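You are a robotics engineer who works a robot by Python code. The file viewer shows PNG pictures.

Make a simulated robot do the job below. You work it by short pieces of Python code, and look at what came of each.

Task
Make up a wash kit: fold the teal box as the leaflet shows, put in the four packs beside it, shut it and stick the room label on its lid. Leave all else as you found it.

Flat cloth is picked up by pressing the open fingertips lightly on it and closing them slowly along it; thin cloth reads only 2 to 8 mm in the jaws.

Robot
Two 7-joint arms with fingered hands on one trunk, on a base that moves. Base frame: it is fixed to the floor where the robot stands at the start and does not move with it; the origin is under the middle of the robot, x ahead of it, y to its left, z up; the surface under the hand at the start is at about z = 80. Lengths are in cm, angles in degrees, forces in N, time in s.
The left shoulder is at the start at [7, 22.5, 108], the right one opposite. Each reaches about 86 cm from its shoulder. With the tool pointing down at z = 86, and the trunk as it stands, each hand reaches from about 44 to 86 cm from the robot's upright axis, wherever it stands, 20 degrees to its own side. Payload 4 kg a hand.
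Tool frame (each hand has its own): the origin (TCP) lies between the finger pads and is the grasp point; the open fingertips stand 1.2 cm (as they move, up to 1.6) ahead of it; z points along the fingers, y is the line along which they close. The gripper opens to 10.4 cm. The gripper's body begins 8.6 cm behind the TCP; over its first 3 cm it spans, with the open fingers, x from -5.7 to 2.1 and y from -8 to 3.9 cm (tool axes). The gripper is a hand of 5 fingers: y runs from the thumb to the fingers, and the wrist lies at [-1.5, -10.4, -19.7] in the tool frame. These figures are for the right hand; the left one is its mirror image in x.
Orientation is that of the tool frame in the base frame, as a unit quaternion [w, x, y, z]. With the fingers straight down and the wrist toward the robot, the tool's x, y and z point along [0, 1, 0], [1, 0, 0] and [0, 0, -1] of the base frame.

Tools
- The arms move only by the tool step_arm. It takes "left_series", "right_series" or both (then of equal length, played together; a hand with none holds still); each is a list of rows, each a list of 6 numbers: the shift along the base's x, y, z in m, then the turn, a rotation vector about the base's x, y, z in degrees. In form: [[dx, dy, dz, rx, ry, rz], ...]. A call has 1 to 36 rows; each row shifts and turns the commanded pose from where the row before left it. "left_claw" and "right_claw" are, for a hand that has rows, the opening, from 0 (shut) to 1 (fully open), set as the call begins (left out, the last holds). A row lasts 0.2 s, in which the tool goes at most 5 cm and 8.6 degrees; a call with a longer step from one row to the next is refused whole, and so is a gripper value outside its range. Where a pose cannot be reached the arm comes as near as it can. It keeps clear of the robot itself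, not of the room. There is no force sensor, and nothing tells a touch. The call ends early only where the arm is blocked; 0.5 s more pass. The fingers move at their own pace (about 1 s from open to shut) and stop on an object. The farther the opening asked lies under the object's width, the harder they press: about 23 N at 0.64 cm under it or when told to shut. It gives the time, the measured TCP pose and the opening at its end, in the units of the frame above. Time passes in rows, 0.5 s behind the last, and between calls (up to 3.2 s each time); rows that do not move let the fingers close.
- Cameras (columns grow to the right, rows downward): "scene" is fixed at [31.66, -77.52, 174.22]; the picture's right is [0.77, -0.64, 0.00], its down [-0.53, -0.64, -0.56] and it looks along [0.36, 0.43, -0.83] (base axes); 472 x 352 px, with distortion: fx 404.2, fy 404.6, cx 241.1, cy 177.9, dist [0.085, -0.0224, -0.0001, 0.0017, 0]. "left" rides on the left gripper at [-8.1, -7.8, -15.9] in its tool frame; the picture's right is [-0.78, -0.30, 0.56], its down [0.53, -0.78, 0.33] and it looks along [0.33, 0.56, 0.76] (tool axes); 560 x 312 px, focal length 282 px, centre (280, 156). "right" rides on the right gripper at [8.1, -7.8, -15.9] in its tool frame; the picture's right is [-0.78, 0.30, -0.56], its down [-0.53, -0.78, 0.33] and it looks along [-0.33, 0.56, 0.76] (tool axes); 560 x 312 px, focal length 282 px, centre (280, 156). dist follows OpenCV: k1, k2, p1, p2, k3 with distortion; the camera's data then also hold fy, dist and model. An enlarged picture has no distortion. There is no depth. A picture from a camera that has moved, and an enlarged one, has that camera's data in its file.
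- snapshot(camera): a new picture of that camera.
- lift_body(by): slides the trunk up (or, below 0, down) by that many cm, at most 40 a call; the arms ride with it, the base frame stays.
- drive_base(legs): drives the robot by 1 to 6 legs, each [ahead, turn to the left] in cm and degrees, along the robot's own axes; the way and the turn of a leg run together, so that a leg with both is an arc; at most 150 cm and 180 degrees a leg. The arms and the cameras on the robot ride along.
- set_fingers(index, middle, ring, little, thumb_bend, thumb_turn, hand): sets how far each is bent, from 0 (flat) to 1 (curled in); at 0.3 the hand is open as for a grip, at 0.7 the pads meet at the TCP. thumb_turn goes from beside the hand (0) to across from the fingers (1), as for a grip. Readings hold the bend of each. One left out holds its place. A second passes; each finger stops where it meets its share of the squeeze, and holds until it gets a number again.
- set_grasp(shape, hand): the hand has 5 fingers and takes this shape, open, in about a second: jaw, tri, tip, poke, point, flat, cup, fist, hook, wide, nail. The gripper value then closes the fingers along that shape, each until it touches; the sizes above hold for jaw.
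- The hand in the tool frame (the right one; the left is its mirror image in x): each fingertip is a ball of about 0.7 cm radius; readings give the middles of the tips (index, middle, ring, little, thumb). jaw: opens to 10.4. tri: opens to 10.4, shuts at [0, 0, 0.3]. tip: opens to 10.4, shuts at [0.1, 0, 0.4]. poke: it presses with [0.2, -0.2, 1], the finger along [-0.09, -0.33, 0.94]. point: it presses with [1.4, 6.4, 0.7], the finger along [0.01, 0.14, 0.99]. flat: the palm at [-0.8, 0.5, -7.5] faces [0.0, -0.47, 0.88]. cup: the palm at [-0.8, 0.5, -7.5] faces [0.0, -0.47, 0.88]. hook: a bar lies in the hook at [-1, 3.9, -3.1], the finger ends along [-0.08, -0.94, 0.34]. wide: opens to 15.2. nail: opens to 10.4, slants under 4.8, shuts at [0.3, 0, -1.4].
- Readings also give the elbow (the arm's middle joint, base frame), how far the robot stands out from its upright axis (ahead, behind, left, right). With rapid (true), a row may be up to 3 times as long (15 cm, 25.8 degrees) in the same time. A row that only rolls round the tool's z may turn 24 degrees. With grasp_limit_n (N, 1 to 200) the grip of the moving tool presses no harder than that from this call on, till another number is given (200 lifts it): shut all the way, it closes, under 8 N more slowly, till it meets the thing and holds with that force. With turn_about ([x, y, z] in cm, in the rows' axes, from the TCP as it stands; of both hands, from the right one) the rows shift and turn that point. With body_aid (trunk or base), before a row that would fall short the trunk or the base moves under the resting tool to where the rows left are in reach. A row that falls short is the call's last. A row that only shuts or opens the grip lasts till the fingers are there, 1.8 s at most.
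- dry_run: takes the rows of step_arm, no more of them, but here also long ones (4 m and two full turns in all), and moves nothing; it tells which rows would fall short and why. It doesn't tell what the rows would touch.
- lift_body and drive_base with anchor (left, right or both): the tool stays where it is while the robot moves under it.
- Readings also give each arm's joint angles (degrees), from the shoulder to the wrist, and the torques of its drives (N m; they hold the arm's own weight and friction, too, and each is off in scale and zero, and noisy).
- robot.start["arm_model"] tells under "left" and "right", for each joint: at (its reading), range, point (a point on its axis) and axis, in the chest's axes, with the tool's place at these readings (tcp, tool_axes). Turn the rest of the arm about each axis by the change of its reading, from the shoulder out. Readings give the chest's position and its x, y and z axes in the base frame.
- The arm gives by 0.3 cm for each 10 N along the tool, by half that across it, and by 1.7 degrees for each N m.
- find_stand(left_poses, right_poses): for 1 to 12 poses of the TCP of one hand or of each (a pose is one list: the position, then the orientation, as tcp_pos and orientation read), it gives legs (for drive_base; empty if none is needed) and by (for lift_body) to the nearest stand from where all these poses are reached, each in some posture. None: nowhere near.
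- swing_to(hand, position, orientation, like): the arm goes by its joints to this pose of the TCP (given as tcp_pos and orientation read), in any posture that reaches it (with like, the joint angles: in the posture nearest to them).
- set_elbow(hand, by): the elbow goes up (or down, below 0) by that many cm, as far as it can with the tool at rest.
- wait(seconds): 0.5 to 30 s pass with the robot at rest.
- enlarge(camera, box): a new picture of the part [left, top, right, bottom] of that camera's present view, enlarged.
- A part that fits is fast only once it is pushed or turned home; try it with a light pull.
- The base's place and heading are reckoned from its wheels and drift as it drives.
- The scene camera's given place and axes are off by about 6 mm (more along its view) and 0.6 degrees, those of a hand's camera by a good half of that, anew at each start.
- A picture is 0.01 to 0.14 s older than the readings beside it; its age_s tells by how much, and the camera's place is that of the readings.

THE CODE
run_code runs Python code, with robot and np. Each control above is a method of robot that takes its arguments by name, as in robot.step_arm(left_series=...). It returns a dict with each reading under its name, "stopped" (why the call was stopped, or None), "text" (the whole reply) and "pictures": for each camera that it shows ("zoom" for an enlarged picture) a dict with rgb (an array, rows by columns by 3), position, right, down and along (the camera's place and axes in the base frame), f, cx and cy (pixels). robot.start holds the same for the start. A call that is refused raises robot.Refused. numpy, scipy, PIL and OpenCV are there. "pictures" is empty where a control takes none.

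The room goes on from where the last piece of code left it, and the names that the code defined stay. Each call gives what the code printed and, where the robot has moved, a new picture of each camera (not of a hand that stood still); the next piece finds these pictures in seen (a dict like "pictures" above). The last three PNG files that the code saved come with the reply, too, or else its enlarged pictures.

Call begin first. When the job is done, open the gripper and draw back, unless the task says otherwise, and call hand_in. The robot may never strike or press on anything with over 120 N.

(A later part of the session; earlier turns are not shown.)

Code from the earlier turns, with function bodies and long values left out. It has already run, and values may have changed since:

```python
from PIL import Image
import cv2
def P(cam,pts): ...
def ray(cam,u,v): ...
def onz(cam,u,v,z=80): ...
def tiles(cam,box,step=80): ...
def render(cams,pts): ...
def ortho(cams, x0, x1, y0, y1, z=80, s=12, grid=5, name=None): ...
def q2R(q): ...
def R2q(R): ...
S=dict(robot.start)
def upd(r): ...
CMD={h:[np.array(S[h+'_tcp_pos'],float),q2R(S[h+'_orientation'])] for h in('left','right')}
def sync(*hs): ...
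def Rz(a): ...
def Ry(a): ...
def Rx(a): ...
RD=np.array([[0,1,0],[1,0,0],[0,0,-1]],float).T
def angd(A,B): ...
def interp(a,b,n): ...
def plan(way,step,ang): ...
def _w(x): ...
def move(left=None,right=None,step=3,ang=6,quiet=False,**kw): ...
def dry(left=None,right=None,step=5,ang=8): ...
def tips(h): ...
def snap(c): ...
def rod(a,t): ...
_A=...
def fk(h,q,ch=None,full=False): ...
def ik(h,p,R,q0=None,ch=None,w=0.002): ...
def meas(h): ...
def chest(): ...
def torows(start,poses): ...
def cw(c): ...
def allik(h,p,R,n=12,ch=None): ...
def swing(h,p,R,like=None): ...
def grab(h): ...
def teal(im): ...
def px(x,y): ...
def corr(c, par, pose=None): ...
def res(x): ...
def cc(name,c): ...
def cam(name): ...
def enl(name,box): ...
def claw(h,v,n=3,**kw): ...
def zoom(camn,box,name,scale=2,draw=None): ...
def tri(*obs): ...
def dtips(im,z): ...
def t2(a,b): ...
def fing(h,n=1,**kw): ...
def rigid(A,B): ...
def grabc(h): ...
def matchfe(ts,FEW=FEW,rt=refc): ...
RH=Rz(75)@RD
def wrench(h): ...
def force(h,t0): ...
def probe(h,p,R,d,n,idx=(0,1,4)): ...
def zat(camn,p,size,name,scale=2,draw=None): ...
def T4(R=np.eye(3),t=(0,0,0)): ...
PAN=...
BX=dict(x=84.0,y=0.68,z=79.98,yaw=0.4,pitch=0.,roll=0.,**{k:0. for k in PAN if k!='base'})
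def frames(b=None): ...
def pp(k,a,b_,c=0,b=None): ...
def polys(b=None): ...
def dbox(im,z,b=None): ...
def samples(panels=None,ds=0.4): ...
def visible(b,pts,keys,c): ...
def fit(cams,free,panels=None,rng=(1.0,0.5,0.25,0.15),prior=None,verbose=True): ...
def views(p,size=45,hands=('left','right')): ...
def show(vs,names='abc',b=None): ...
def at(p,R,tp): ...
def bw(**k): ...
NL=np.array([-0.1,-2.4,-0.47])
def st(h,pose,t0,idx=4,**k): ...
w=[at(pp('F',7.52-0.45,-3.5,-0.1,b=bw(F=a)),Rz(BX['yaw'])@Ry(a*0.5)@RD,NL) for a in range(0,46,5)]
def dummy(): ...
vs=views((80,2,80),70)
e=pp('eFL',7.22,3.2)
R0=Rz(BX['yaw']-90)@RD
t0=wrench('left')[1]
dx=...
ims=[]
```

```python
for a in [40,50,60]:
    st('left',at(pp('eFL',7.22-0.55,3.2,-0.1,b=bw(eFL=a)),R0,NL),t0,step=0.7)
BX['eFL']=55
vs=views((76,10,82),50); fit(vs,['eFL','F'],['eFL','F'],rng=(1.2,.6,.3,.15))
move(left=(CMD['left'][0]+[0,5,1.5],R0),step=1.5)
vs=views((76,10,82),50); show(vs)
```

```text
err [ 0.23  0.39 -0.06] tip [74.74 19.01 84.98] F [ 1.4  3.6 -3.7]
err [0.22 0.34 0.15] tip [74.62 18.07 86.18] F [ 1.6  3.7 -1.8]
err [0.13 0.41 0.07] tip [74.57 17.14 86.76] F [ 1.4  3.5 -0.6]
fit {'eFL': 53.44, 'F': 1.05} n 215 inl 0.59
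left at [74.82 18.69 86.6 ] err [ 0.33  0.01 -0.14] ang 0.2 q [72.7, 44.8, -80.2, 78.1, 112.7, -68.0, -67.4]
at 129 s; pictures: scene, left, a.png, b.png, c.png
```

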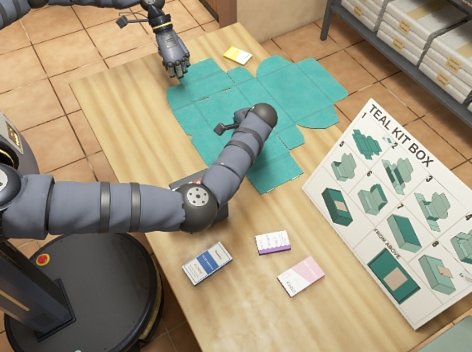

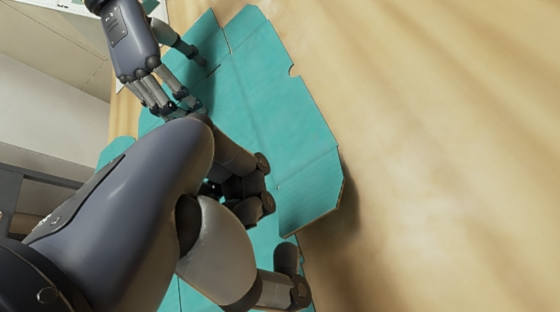

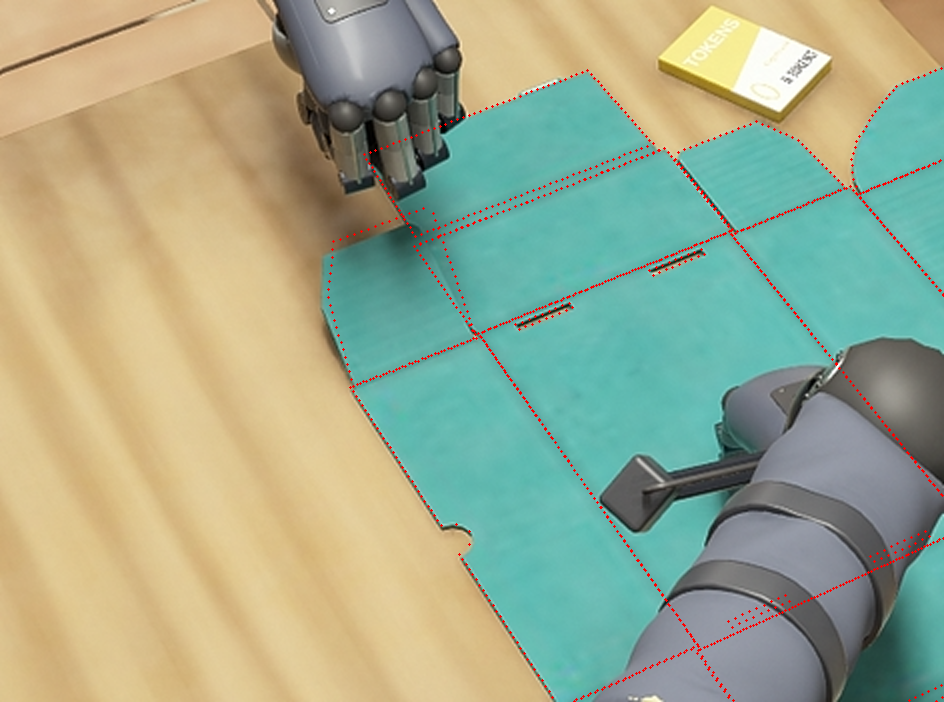

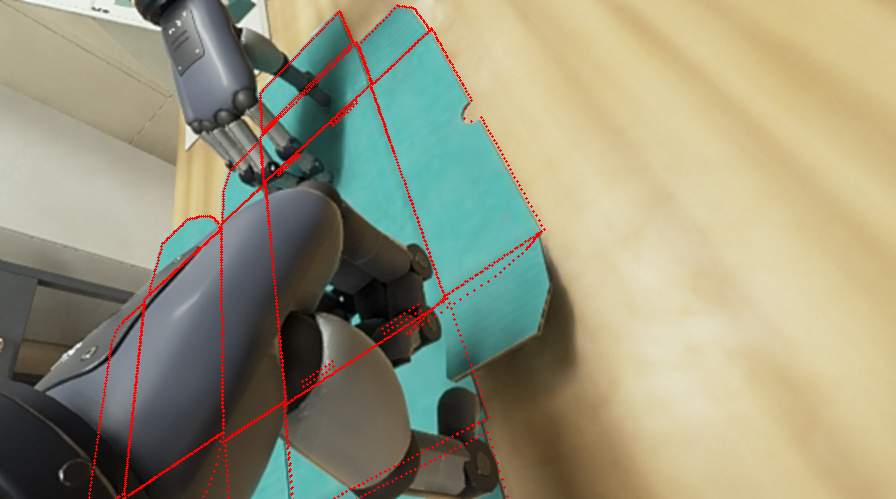

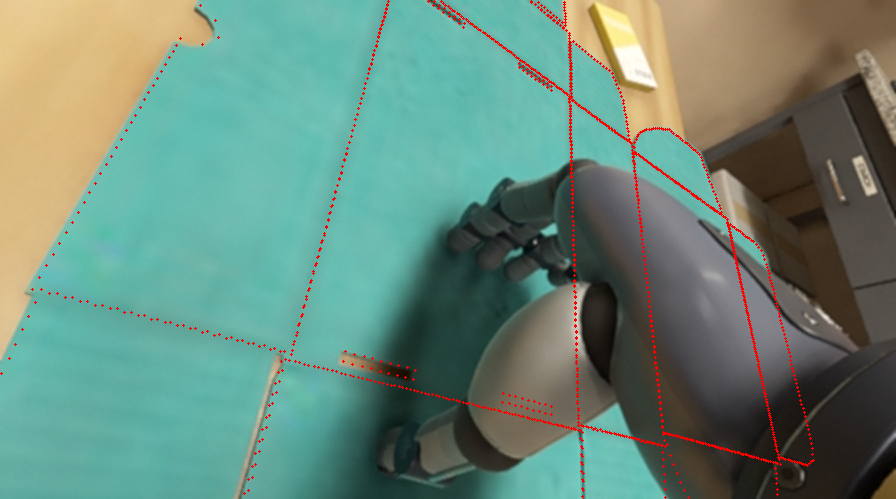

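```python
def edgemap(c):
    if 'em' not in c:
        f=cv2.GaussianBlur(c['rgb'].astype(np.float32),(0,0),1.5)
        tl=(f[...,1]+f[...,2]-2*f[...,0])/(f.sum(-1)+30)
        near=cv2.dilate((tl>0.15).astype(np.uint8),np.ones((7,7)))
        gs=[(cv2.Sobel(a,cv2.CV_32F,1,0)*near,cv2.Sobel(a,cv2.CV_32F,0,1)*near) for a in(tl*200,f[...,1]*0.4)]
        c['em']=gs
    return c['em']
def score(cams,panels,b):
    sm=samples(panels); F=frames(b); ka=np.array([s_[0] for s_ in sm])
    W=np.array([(F[k]@a)[:3] for k,a,d in sm]);D=np.array([(F[k]@d)[:3] for k,a,d in sm]); tot=0
    for c in cams:
        uv=P(c,W);h,w,_=c['rgb'].shape
        ok=((W-c['position'])@c['along']>4)&(uv[:,0]>1)&(uv[:,0]<w-2)&(uv[:,1]>1)&(uv[:,1]<h-2)
        if not ok.any(): continue
        t=P(c,W[ok]+0.1*D[ok])-uv[ok]; t/=np.linalg.norm(t,axis=1)[:,None]+1e-9
        best=0
        for o in(-3,0,3):
            u=np.clip(uv[ok,0]-o*t[:,1],0,w-1).astype(int);v=np.clip(uv[ok,1]+o*t[:,0],0,h-1).astype(int)
            best=np.maximum(best,sum(np.maximum(0,np.abs(-gx[v,u]*t[:,1]+gy[v,u]*t[:,0])-2*np.abs(gx[v,u]*t[:,0]+gy[v,u]*t[:,1])) for gx,gy in edgemap(c)))
        tot+=np.minimum(best,40).sum()
    return tot/len(sm)
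def scan(cams,k,lo,hi,panels=None,stp=1.5,refine=True):
    panels=panels or [k]; a=np.arange(lo,hi+.1,stp); sc_=[score(cams,panels,bw(**{k:v})) for v in a]
    BX[k]=float(a[int(np.argmax(sc_))]); print('scan',k,BX[k],'%.1f/%.1f'%(max(sc_),np.median(sc_)),end=' ')
    if refine: fit(cams,[k],panels,rng=(.3,.15))
    else: print()
BX['F']=0
scan(vs,'eFL',5,60)
fit(vs,['x','y','yaw'],['base','SL','SR','IL','IR','lid','fL','fR','eBL','eBR','F'],rng=(.5,.25,.15))
scan(vs,'eFL',5,60)
Image.fromarray(np.zeros((8,8,3),np.uint8)).save('a.png')
```

```text
scan eFL 27.5 62.3/29.6 fit {'eFL': 27.8} n 67 inl 0.63
fit {'x': 84.87, 'y': 0.37, 'yaw': -1.73} n 642 inl 0.74
scan eFL 26.0 63.0/28.4 fit {'eFL': 26.79} n 71 inl 0.76
at 129 s; pictures: a.png
```

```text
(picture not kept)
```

```python
def thumbshape(h):
    upd(robot.set_grasp(hand=h,shape='nail')); claw(h,0.42,n=6); r=fing(h,2,index=0.95); print(h,r[h+'_bend'],r[h+'_fingertips'][4])
def TB(h): return np.array(S[h+'_fingertips'][4])
move(right=[((82.5,-9,86),RH),((74,-6,93),Rz(30)@RD),((66,-4,88),RD)],step=3,ang=8)
thumbshape('right')
R0=Rz(BX['yaw']-90)@RD
e=pp('eFL',7.22,3.9); print(e)
p1=pp('eFL',5.3,3.9,-0.95); print(p1)
TL=TB('left')
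move(left=[at([e[0],e[1]+3,85],R0,TL),at([e[0],e[1]+2.5,81.2],R0,TL),at([p1[0],p1[1]+0.3,81.2],R0,TL)],step=1.2)
move(left=at([p1[0],p1[1]+0.0,84.5],R0,TL),step=0.7)
vs=views((76,10,82),50); show(vs)
```

```text
right at [66.06 -4.19 87.76] err [ 0.06 -0.19 -0.24] ang 0.2 q [77.1, 28.5, -93.4, 120.6, 38.5, -89.9, 93.7]
right [0.95, 0.93, 0.95, 0.96, 0.4, 1.0] [0.15, -3.1, -1.59]
[73.87 18.96 83.23]
[73.83 17.67 81.52]
left at [73.81 15.11 79.46] err [-0.02  0.08 -0.25] ang 0.3 q [67.3, 40.2, -83.9, 76.5, 110.1, -59.4, -68.2]
left at [74.02 14.79 82.78] err [ 0.2   0.05 -0.23] ang 0.4 q [69.9, 41.2, -82.7, 79.3, 109.9, -61.8, -64.7]
at 142 s; pictures: scene, right, left, a.png, b.png, c.png
```

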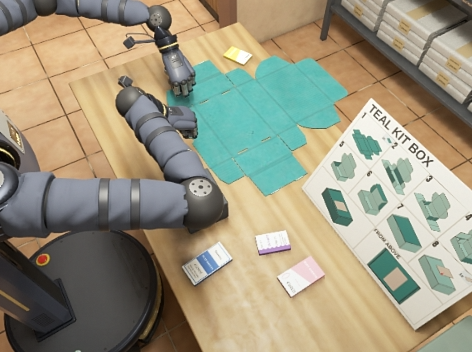

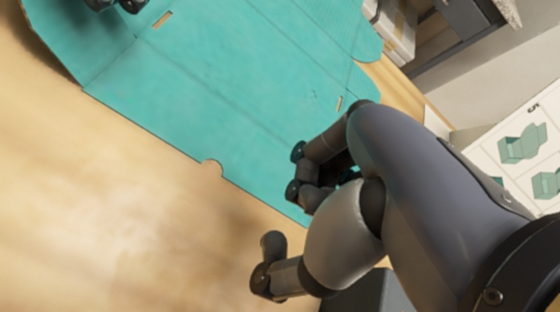

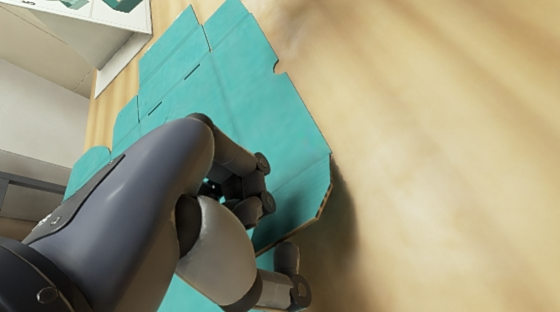

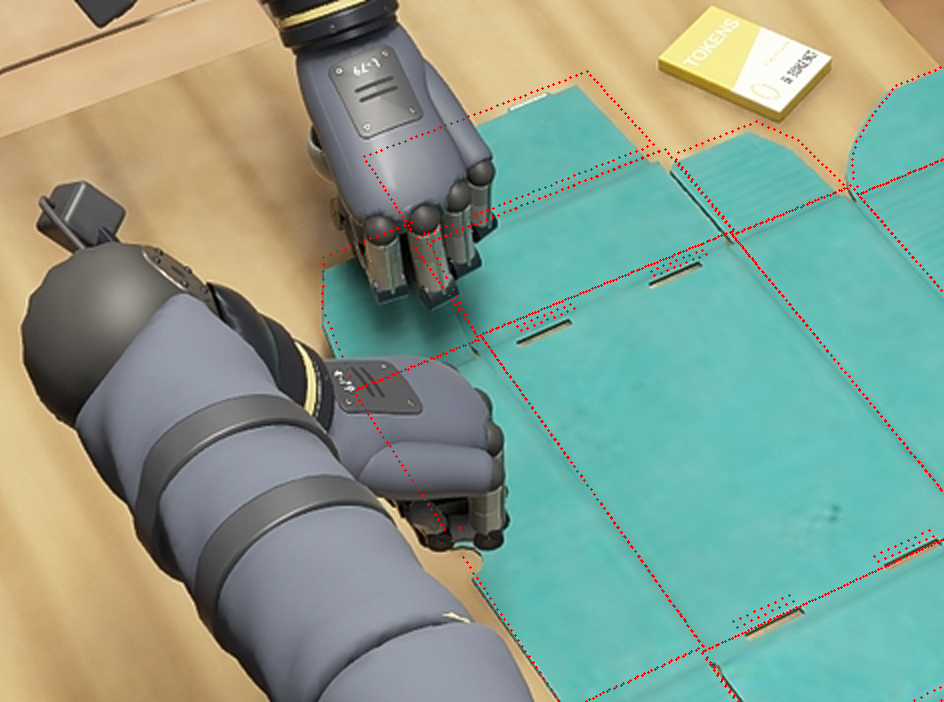

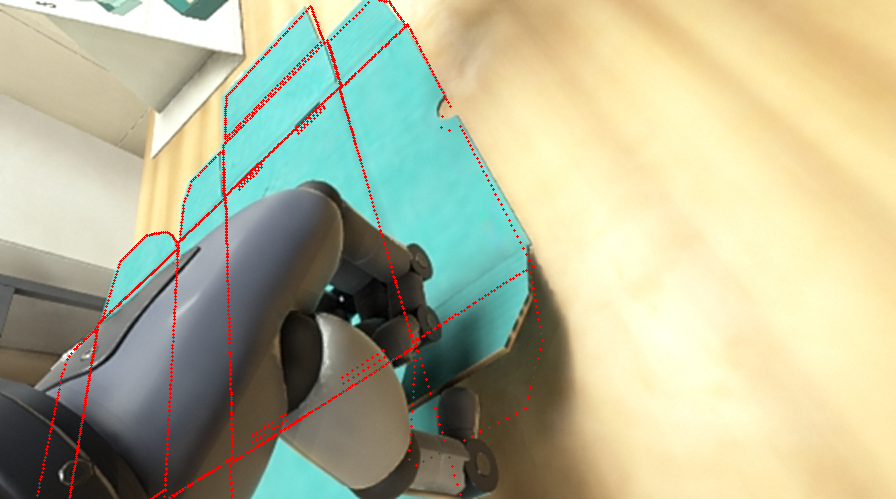

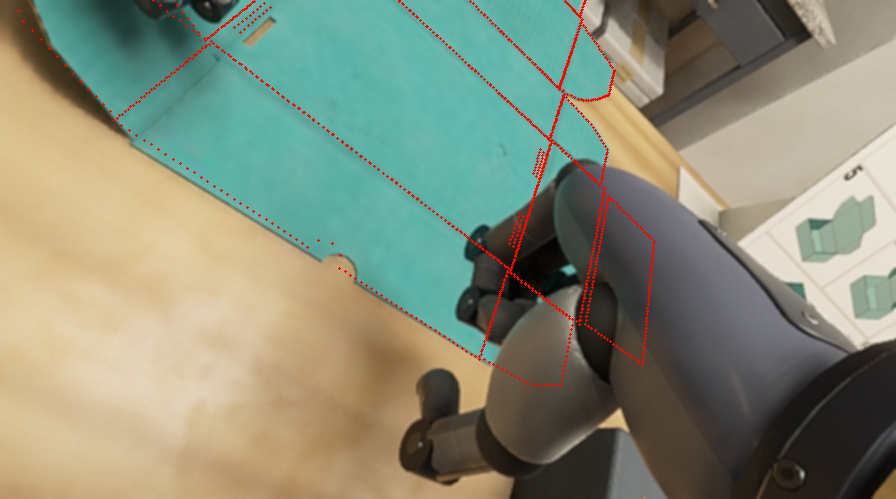

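```python
FLAT=['base','SL','SR','IL','IR','lid','fL','fR','eBL','eBR']
fit(vs,['x','y','yaw'],FLAT,rng=(1.5,1,.5,.25,.15))
scan(vs,'F',-3,20,['F','eFR'],stp=1); scan(vs,'eFL',20,80)
show(vs[1:2])
```

```text
fit {'x': 84.64, 'y': -0.45, 'yaw': 0.17} n 544 inl 0.85
scan F -3.0 69.4/34.5 fit {'F': -0.29} n 175 inl 0.82
scan eFL 36.5 57.5/23.3 fit {'eFL': 37.34} n 67 inl 0.94
at 142 s; pictures: a.png
```

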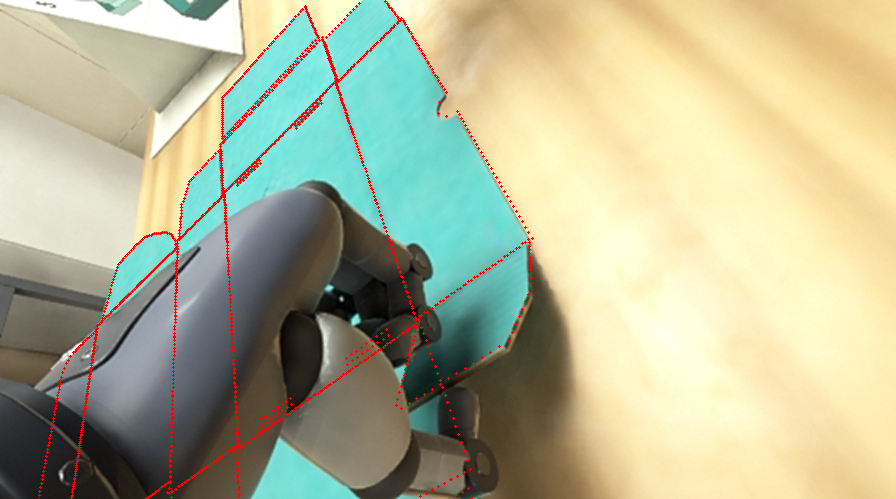

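```python
move(left=[(CMD['left'][0]+[0,4,0.5],None),((68,18,88),Rz(-45)@RD),((66,15,86),RD)],right=((68,-8,93),Rz(20)@RD),step=2.5,ang=8)
upd(robot.set_grasp(hand='right',shape='jaw')); claw('right',0.8,n=6)
move(right=[((80,-9,90),RH),((82.5,-9.5,82.5),RH)],step=4,ang=8)
move(right=((82.5,-9.5,80.2),RH),step=0.7)
vs=views((76,8,82),55)
fit(vs,['x','y','yaw'],FLAT+['F','eFR'],rng=(1,.5,.25,.15)); BX['F']=0
scan(vs,'eFL',15,60)
show(vs[:2])
```

```text
left at [66.13 15.09 86.  ] err [ 0.13  0.09 -0.  ] ang 0.4 q [66.9, 50.2, -86.4, 127.3, 33.0, -80.2, 81.2]
right at [68.22 -8.12 92.82] err [ 0.22 -0.12 -0.18] ang 0.2 q [83.2, 42.1, -89.7, 122.3, 50.0, -71.9, 66.0]
right at [82.73 -9.77 82.27] err [ 0.23 -0.27 -0.23] ang 0.3 q [73.1, 26.5, -84.3, 60.4, 106.7, -55.1, -52.2]
right at [82.85 -9.32 81.41] err [0.35 0.18 1.21] ang 0.7 q [71.6, 25.8, -83.6, 59.1, 106.3, -54.0, -53.4]
fit {'x': 84.61, 'y': -0.42, 'yaw': -0.11} n 657 inl 0.86
scan eFL 22.5 44.8/26.6 fit {'eFL': 25.22} n 55 inl 0.95
at 152 s; pictures: scene, right, left, r.png, a.png, b.png
```

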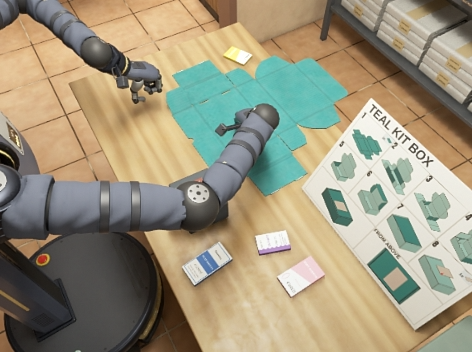

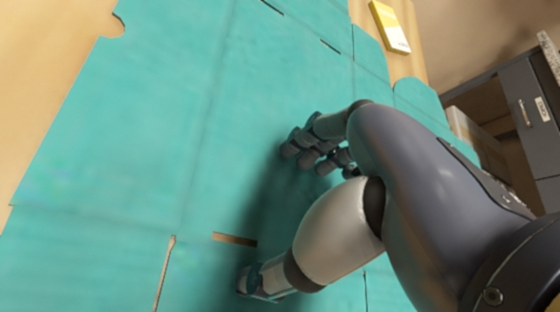

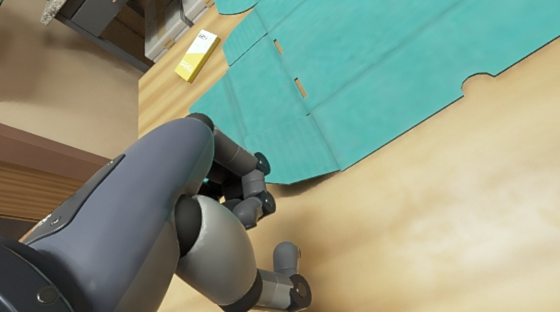

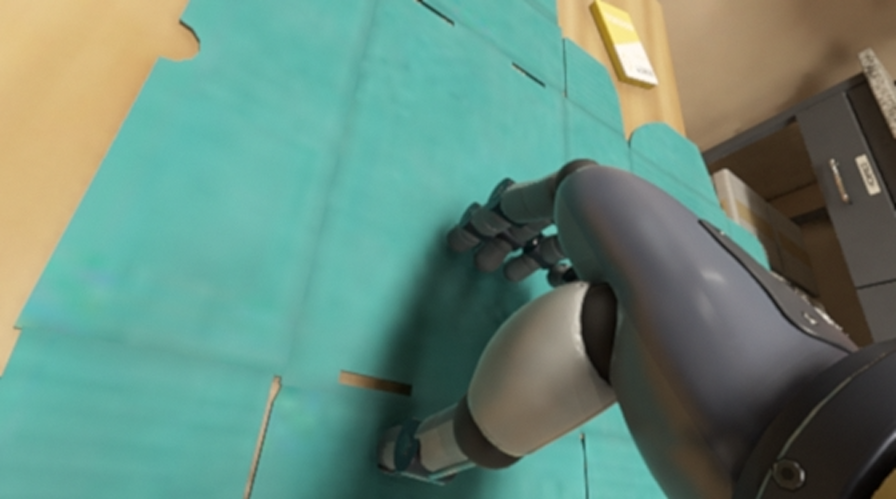

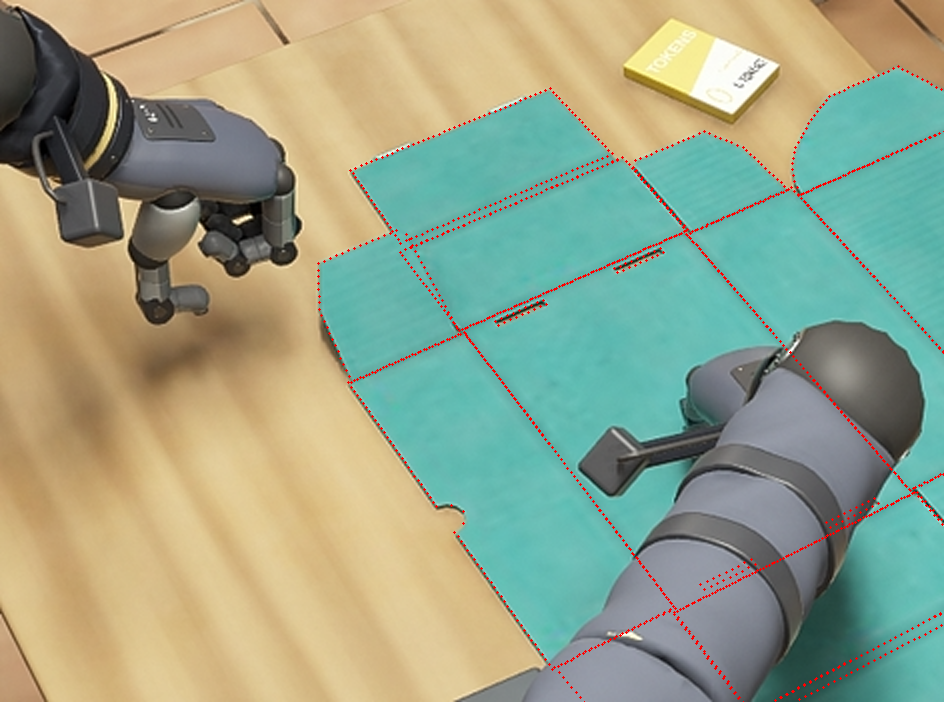

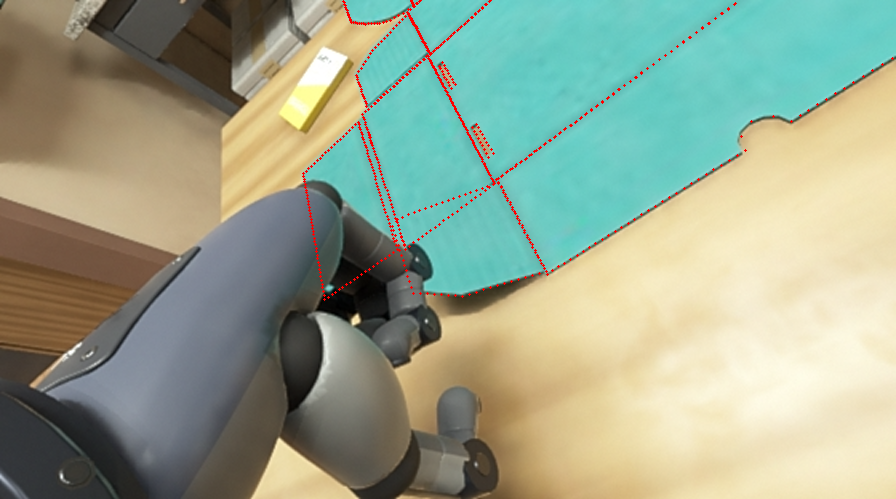

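```python
from scipy.optimize import brentq
MCP=np.array([[1.1,2.1,-7.1],[-1.0,2.3,-7.0],[-3.0,2.0,-7.15],[-4.8,1.2,-7.5]])
FL=np.array([[4.4,2.5,2.0],[4.5,2.8,2.2],[4.4,2.6,2.05],[3.6,2.0,1.9]])
def hand_spheres(h,tp=None):
    m=np.array([1 if h=='right' else -1,1,1.]); tp=np.array(S[h+'_fingertips'] if tp is None else tp)*m
    out=[]
    def cap(n,a,b,r0,r1=None,k=4):
        r1=r0 if r1 is None else r1
        for t in np.linspace(0,1,k): out.append((n,(np.array(a)+(np.array(b)-np.array(a))*t)*m,r0+(r1-r0)*t))
    for i,n in enumerate(['ind','mid','rin','lit']):
        L=FL[i]; d=tp[i]-MCP[i]; D=np.linalg.norm(d)
        def ch(a): return np.cumsum([L[0]*np.exp(0j),L[1]*np.exp(1j*a),L[2]*np.exp(1.75j*a)])
        a=0 if D>=L.sum() else (brentq(lambda a:abs(ch(a)[2])-D,0,2.0) if abs(ch(2.0)[2])<D else 2.0)
        c=ch(a); w=complex(d[2],-d[1]); c=c*w/c[2]
        J=[MCP[i]]+[MCP[i]+np.array([d[0]*f,-z.imag,z.real]) for z,f in zip(c,(.4,.75,1))]
        cap(n+'1',J[0],J[1],0.95,0.9);cap(n+'2',J[1],J[2],0.9,0.85,3);cap(n+'3',J[2],(J[2]+J[3])/2,0.85,0.75,2); out.append((n+'T',J[3]*m,0.75))
        cap('palm',MCP[i],[MCP[i][0]*0.65-0.4,-4,-11.8],1.4,2.0,5)
    B=np.array([1.0,-2.8,-9.5]); d=tp[4]-B; D=np.linalg.norm(d); u=d/D
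    o=np.array([0,-1,0.])+u*u[1]; o/=np.linalg.norm(o)+1e-9
    bul=np.sqrt(max(10.35**2-D*D,0))*0.42
    J1=B+u*D*0.52+o*bul*0.7;J2=B+u*(D-np.sqrt(max(2.2**2-bul**2,0.3)))+o*min(bul,2.15)
    cap('th1',B,J1,1.9,1.3);cap('th2',J1,J2,1.1,1.0);cap('th3',J2,(J2+tp[4])/2,1.0,0.8,2); out.append(('thT',tp[4]*m,0.75))
    cap('wrist',[-1.5,-6.2,-14],[-1.5,-10.4,-19.7],4.2,5.2,3); cap('cam',[8.6,-8.6,-17],[3,-8.6,-17],2.4,1.2,3)
    return [o[0] for o in out],np.array([o[1] for o in out]),np.array([o[2] for o in out])
def poly_dist(q,poly):
    poly=np.array(poly,float); a=poly; b=np.roll(poly,-1,0); ab=b-a
    t=np.clip(((q[:,None,:2]-a)*ab).sum(-1)/(ab*ab).sum(-1),0,1); d2=np.linalg.norm(q[:,None,:2]-(a+t[...,None]*ab),axis=-1).min(1)
    x,y=q[:,0:1],q[:,1:2]
    with np.errstate(all='ignore'): ins=(((a[:,1]>y)!=(b[:,1]>y))&(x<ab[:,0]*(y-a[:,1])/ab[:,1]+a[:,0])).sum(1)%2==1
    return np.hypot(np.where(ins,0,d2),q[:,2])
OBST={'disp':((54,-28.5,79),(67,-15.3,87.3)),'tokens':((96,17.5,79),(105.5,28.5,82)),'leaflet':((86,-75,79),(110,-30,107))}
def clear(h,pose,b=None,tp=None,thr=0.6,other=None,pr=True):
    n,c,r_=hand_spheres(h,tp); W=pose[0]+c@pose[1].T; F=frames(b); res_={}
    def add(k,d):
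        for nn in set(np.array(n)[d<thr]):
            res_[(str(nn),k)]=round(float(d[np.array(n)==nn].min()),1)
    for k in PAN:
        Mi=np.linalg.inv(F[k]); add(k,poly_dist(W@Mi[:3,:3].T+Mi[:3,3],PAN[k][3])-r_-0.07)
    add('table',W[:,2]-79.85-r_)
    for k,(lo,hi) in OBST.items(): add(k,np.linalg.norm(np.maximum(0,np.maximum(np.array(lo)-W,W-np.array(hi))),axis=1)-r_)
    oh='left' if h=='right' else 'right'; op=other or CMD[oh]; n2,c2,r2=hand_spheres(oh); W2=op[0]+c2@op[1].T
    add('other',(np.linalg.norm(W[:,None]-W2[None],axis=-1)-r2[None]).min(1)-r_-1.0)
    s_=' '.join('%s/%s:%.1f'%(a,k,v) for (a,k),v in sorted(res_.items(),key=lambda t:t[1]))
    if pr: print(s_)
    return res_
def reach(h,poses,q=None):
    q=S[h+'_joint angles'] if q is None else q; rg=_A[h][5]
    for p in poses:
        q,e,a=ik(h,np.array(p[0],float),p[1],q); print('  ik',np.round(q),'e %.1f a %.1f'%(e,a),'elbow',np.round(fk(h,q,None,True)[2][3]))
    return q
def dhand(im,z):
    for h in('left','right'):
        n,c,r_=hand_spheres(h); p,R=meas(h)
        for w,rr in zip(p+c@R.T,r_):
            if (w-z['position'])@z['along']>8:
                u,v=P(z,w)[0]; cv2.circle(im,(int(u),int(v)),int(rr*z['f']/np.linalg.norm(w-z['position'])),(255,255,0),1)
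zat('scene',(68,5,90),50,'a.png',draw=dhand)
TL=TB('left')
def earpose(a,yaw=-25,f=0.5,dx=0.35):
    return at(pp('eFL',2.4,7.17+0.7-dx,-0.15,b=bw(F=a)),Rz(BX['yaw'])@Ry(a*f)@Rz(yaw)@RD,TL)
for a in(0,20,40,60): print(a,earpose(a)[0]); clear('left',earpose(a),bw(F=a))
print(pp('eFL',2.4,7.17,-0.15))
```

```text
0 [72.16 12.47 79.38]
thT/eFL:-0.4 rin1/eFL:-0.2 rin2/eFL:-0.2 rin3/eFL:0.1 mid2/eFL:0.1 mid3/eFL:0.1 thT/table:0.3 lit1/eFL:0.4 lit2/eFL:0.4 mid1/eFL:0.5 lit3/eFL:0.5 th3/eFL:0.5 th3/table:0.5 th2/table:0.6
20 [72.62 12.47 81.45]
thT/eFL:-0.4 th3/eFL:0.5 rin3/eFL:0.6 rin2/eFL:0.6
40 [73.82 12.46 83.17]
thT/eFL:-0.4 th3/eFL:0.6
60 [75.59 12.46 84.3 ]
thT/eFL:-0.4 th3/eFL:0.6
[69.82 13.64 80.87]
at 152 s; pictures: a.png
```

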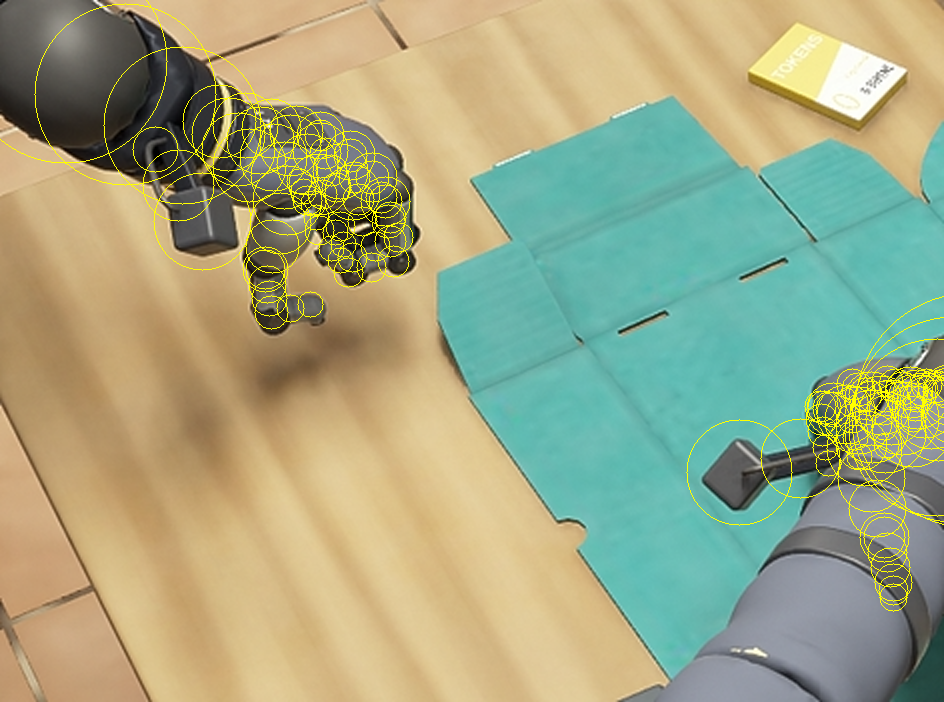

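```python
fing('left',1,index=1,middle=1,ring=1,little=1); TL=TB('left')
def earpose(a,yaw=-35,f=0.5,dx=0.35,up=0):
    p=at(pp('eFL',2.4,7.17+0.7-dx,-0.15,b=bw(F=a)),Rz(BX['yaw'])@Ry(a*f-3)@Rz(yaw)@RD,TL); return (p[0]+[0,0,up],p[1])
clear('left',earpose(0))
move(left=[earpose(0,dx=-2,up=3),earpose(0,dx=-1,up=0.15)],step=1.5)
t0=wrench('left')[1]
for dx in[-0.4,-0.15,0.1,0.3,0.45,0.6,0.75]:
    F=st('left',earpose(0,dx=dx,up=0.15),t0)
    if F[0]<-3.5: break
print(dx)
for a in(5,10,15,20): st('left',earpose(a,dx=dx,up=0.15),t0)
vs=views((74,8,82),40); show(vs[:2],b=bw(F=20))
```

```text
thT/eFL:-0.4 rin2/eFL:0.3 rin1/eFL:0.3 thT/table:0.3 th3/eFL:0.4 th3/table:0.5 th2/table:0.5
left at [70.85 11.84 79.38] err [ 0.21 -0.18 -0.28] ang 0.2 q [67.6, 47.4, -94.2, 109.0, 39.9, -44.4, 44.1]
err [ 0.13 -0.17 -0.12] tip [68.84 13.47 80.89] F [-0.2  0.7  0.5]
err [ 0.15 -0.   -0.13] tip [69.11 13.64 80.88] F [-0.5  0.1 -0.3]
err [ 0.16  0.04 -0.08] tip [69.25 13.66 80.94] F [-2.6  0.4  0.2]
err [ 0.28 -0.04 -0.2 ] tip [69.57 13.58 80.82] F [-1.5  0.8 -0.5]
err [ 0.1   0.04 -0.25] tip [69.54 13.67 80.77] F [-1.4  0.8 -0.1]
err [ 0.29 -0.07 -0.17] tip [69.99 13.63 80.85] F [-1.4  1.2  0.2]
err [ 0.09 -0.1   0.  ] tip [69.95 13.58 81.02] F [-1.7  1.3  0.8]
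0.75
err [ 0.19  0.04 -0.14] tip [70.15 13.73 81.51] F [ 0.1  0.5 -1.3]
err [ 0.16 -0.03 -0.06] tip [70.2  13.69 82.1 ] F [-0.3  0.3 -2.4]
err [ 0.2  -0.04 -0.14] tip [70.36 13.7  82.59] F [-0.6  0.1 -3.5]
err [ 0.34 -0.02 -0.15] tip [70.76 13.71 83.16] F [ 0.1 -0.  -5.1]
at 165 s; pictures: scene, left, r.png, a.png, b.png
```

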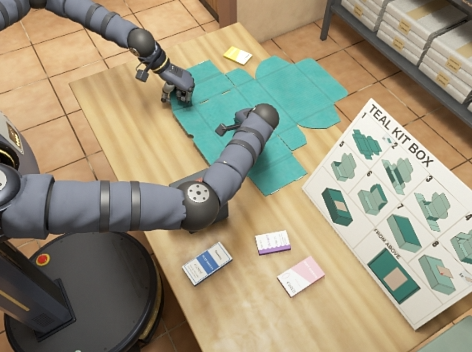

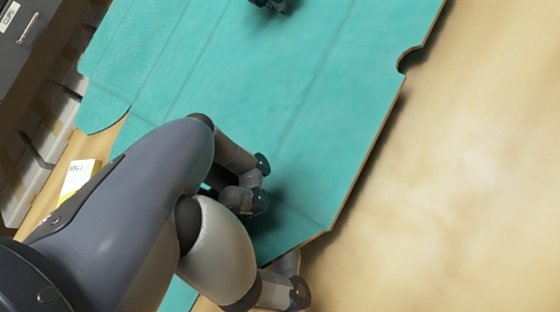

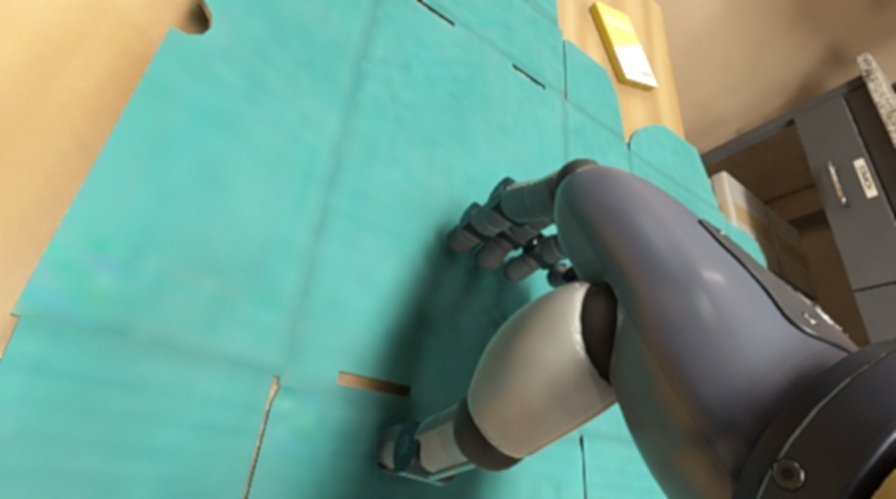

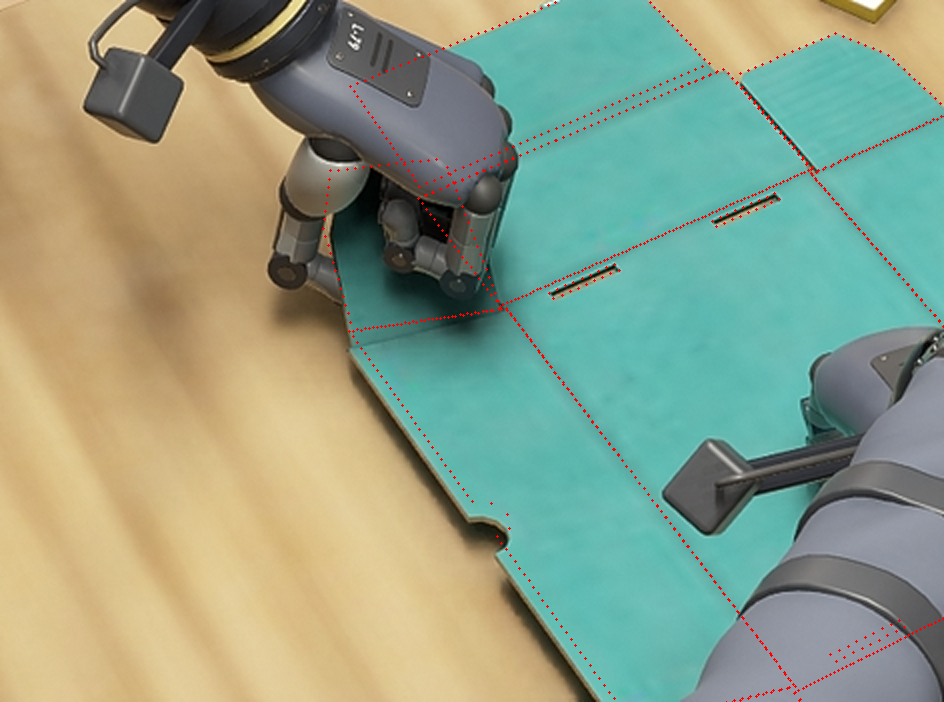

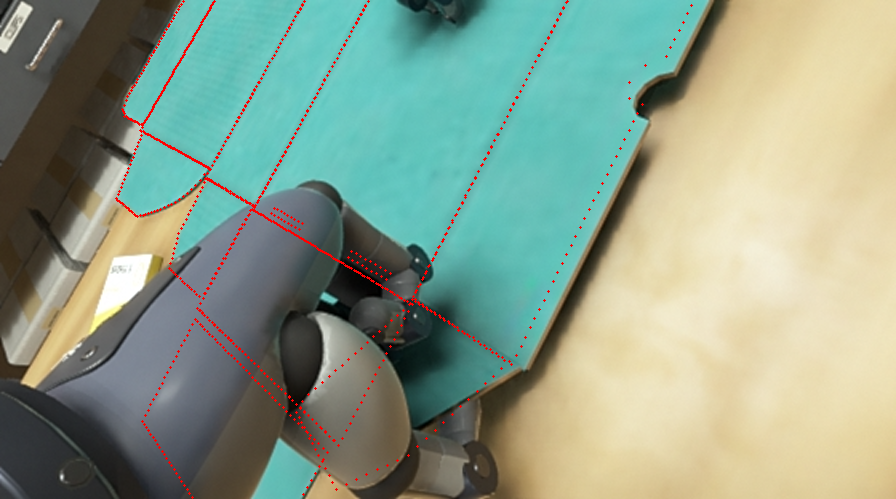

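```python
Rt=Rz(BX['yaw'])@Ry(-3)@Rz(-30)@RD
w=[at((70.8,13.7,82.2),Rt,TL),at((70.3,13.6,81.3),Rt,TL)]
y=13.6
for i in range(16):
    y-=0.2; w.append(at((71.0 if i%2==0 else 70.25,y,81.3),Rt,TL))
w.append(at((70.8,9.5,81.3),Rt,TL))
move(left=w,step=0.5)
vs=views((74,8,82),40); scan(vs,'F',0,35,['F','eFR'],stp=1); scan(vs,'eFL',10,80); show(vs[:2])
```

```text
left at [73.27  8.52 79.69] err [-0.19  0.43 -0.26] ang 0.2 q [68.5, 39.7, -93.8, 103.9, 37.2, -49.2, 51.5]
scan F 10.0 17.9/8.0 fit {'F': 8.14} n 45 inl 0.64
scan eFL 14.5 3.3/0.0 fit {'eFL': 12.92} n 4 inl 0.75
at 174 s; pictures: scene, right, left, r.png, a.png, b.png
```

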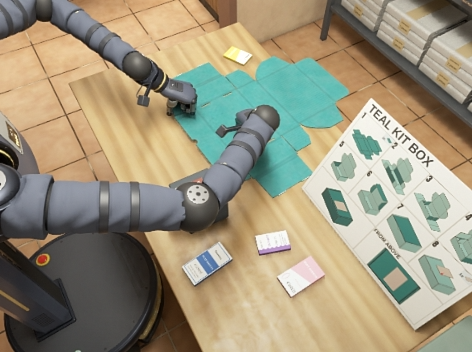

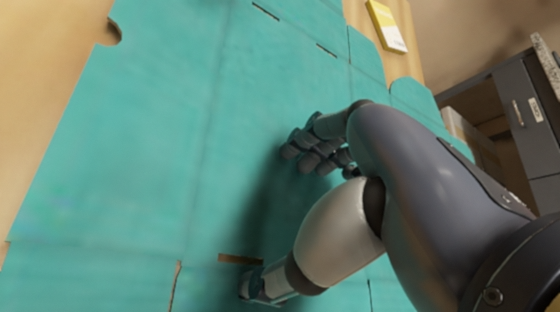

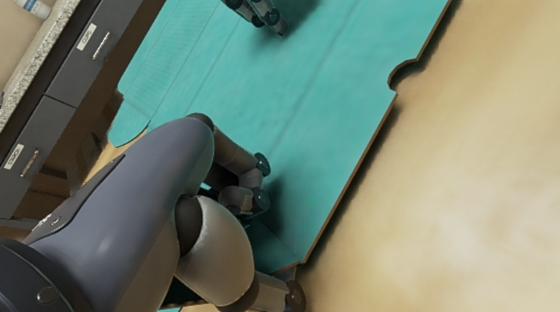

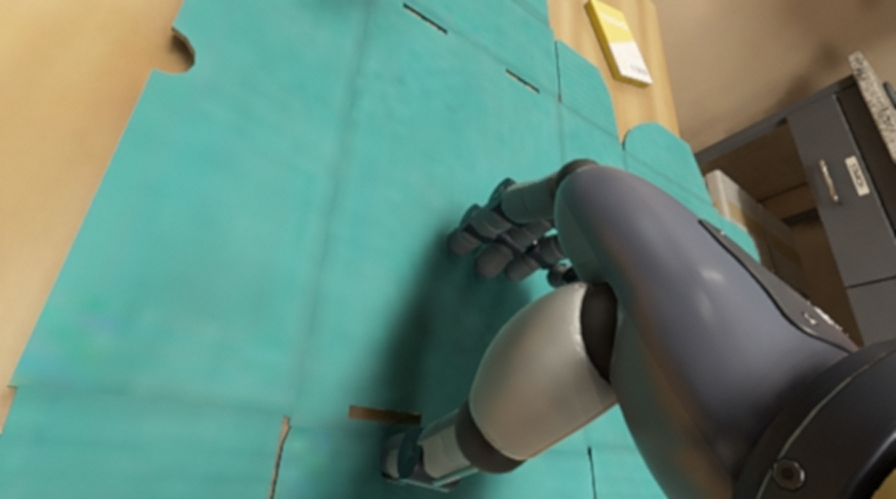

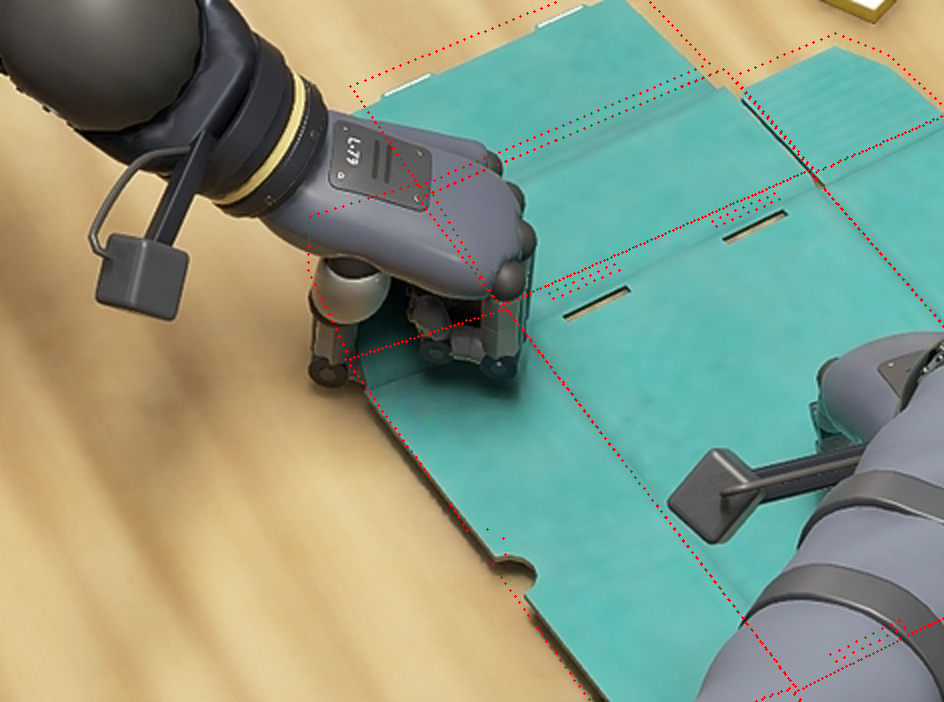

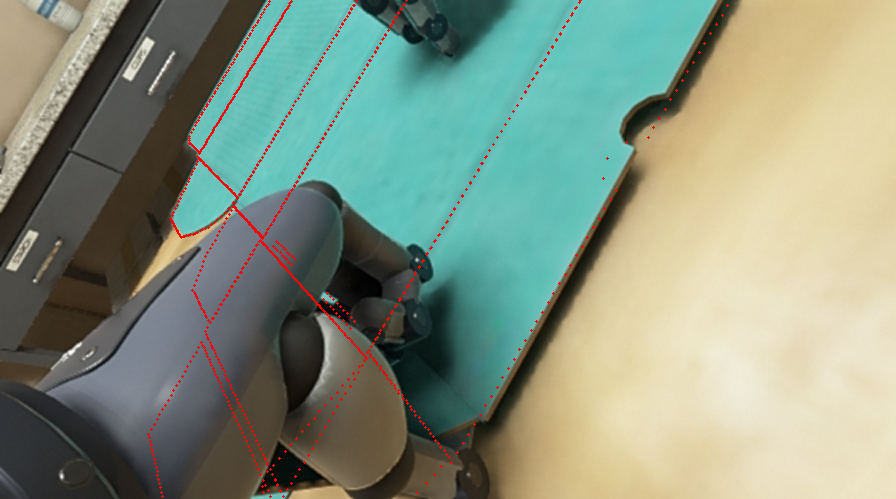

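```python
vs=views((80,2,82),65)
fit(vs,['x','y','yaw'],FLAT,rng=(2,1.5,1,.5,.25,.15)); scan(vs,'F',0,35,['F','eFR'],stp=1)
def loc(k,p,b=None): return (np.linalg.inv(frames(b)[k])@np.r_[p,1])[:3]
print('thumb in F',loc('F',tips('left')[4]),force('left',t0))
show(vs[:1])
```

```text
fit {'x': 84.89, 'y': -1.64, 'yaw': 2.27} n 593 inl 0.91
scan F 7.0 53.9/21.0 fit {'F': 7.68} n 145 inl 0.90
thumb in F [  6.25 -12.51   0.15] [-7.22  8.46  0.53]
at 174 s; pictures: l.png, r.png, a.png
```

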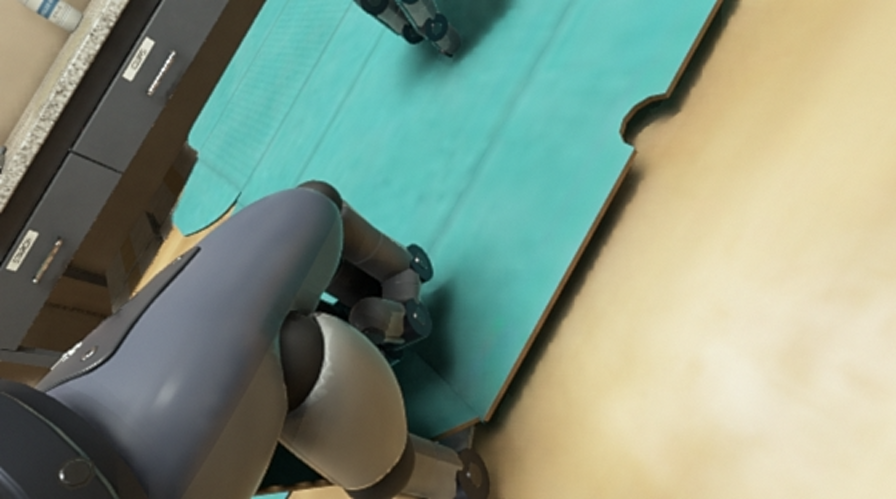

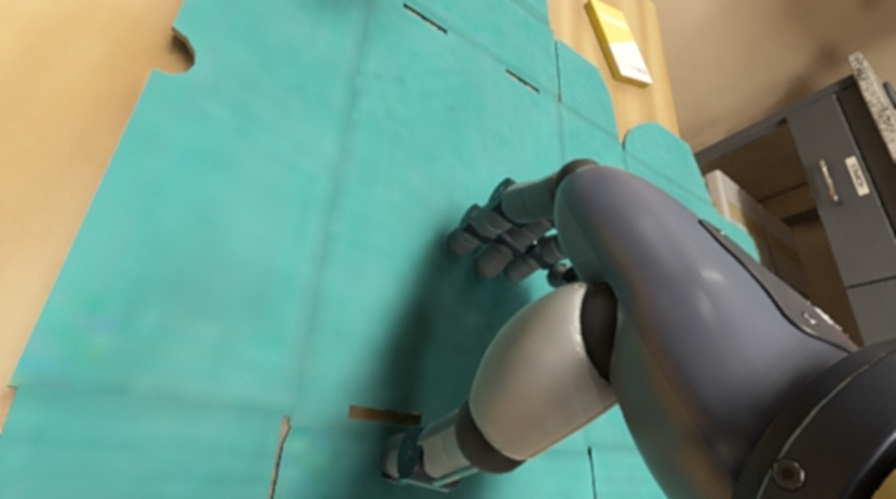

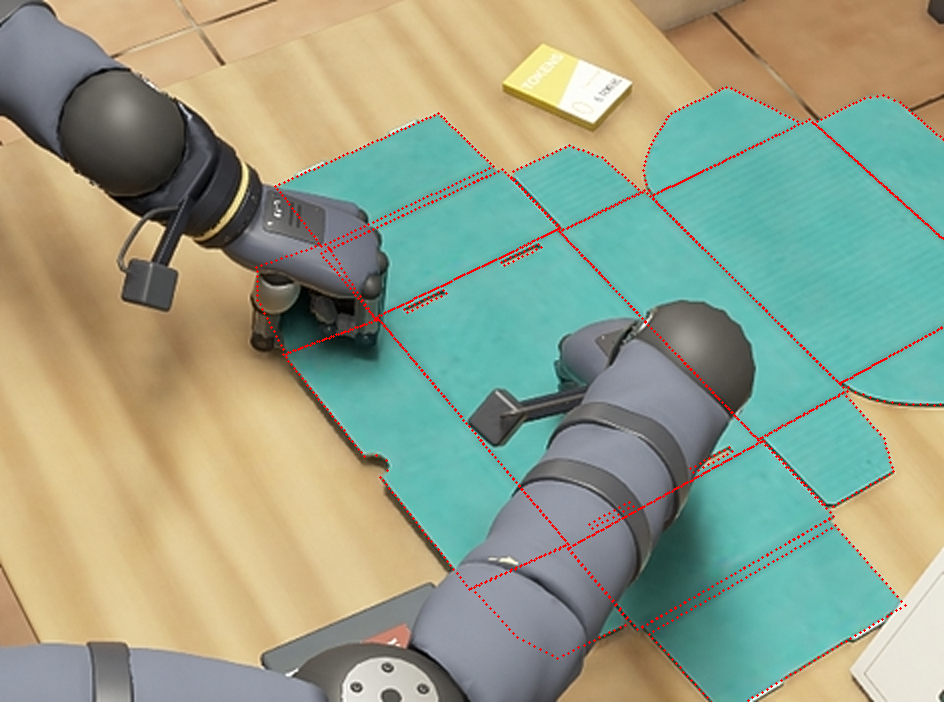

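```python
def wp(a,h=6.3,y=-12.3,c=-0.1,f=0.5,yaw=-30):
    return at(pp('F',h,y,c,b=bw(F=a)),Rz(BX['yaw'])@Ry(-3+(a-8)*f)@Rz(yaw)@RD,TL)
for a in(10,15,20,25,30): st('left',wp(a),t0,step=0.6)
vs=views((74,8,82),40); scan(vs,'F',0,45,['F','eFR'],stp=1); scan(vs,'eFL',10,100); show(vs[:2])
print('thumb in F',loc('F',tips('left')[4]))
```

```text
err [ 0.09  0.17 -0.13] tip [70.55 10.51 80.81] F [-2.4  4.2  0.2]
err [ 0.05  0.12 -0.22] tip [70.6  10.47 81.24] F [-2.5  3.5 -1.9]
err [ 0.1   0.04 -0.16] tip [70.73 10.27 81.74] F [-2.4  3.3 -3.9]
err [-0.02  0.03 -0.53] tip [70.9  10.37 81.92] F [-1.9  3.4 -5.2]
err [ 0.01  0.12 -0.41] tip [71.07 10.44 82.57] F [-1.3  2.2 -7. ]
scan F 22.0 48.6/4.5 fit {'F': 23.55} n 112 inl 0.80
scan eFL 46.0 12.3/6.3 fit {'eFL': 45.18} n 17 inl 0.53
thumb in F [  6.25 -12.62   0.1 ]
at 177 s; pictures: scene, left, r.png, a.png, b.png
```

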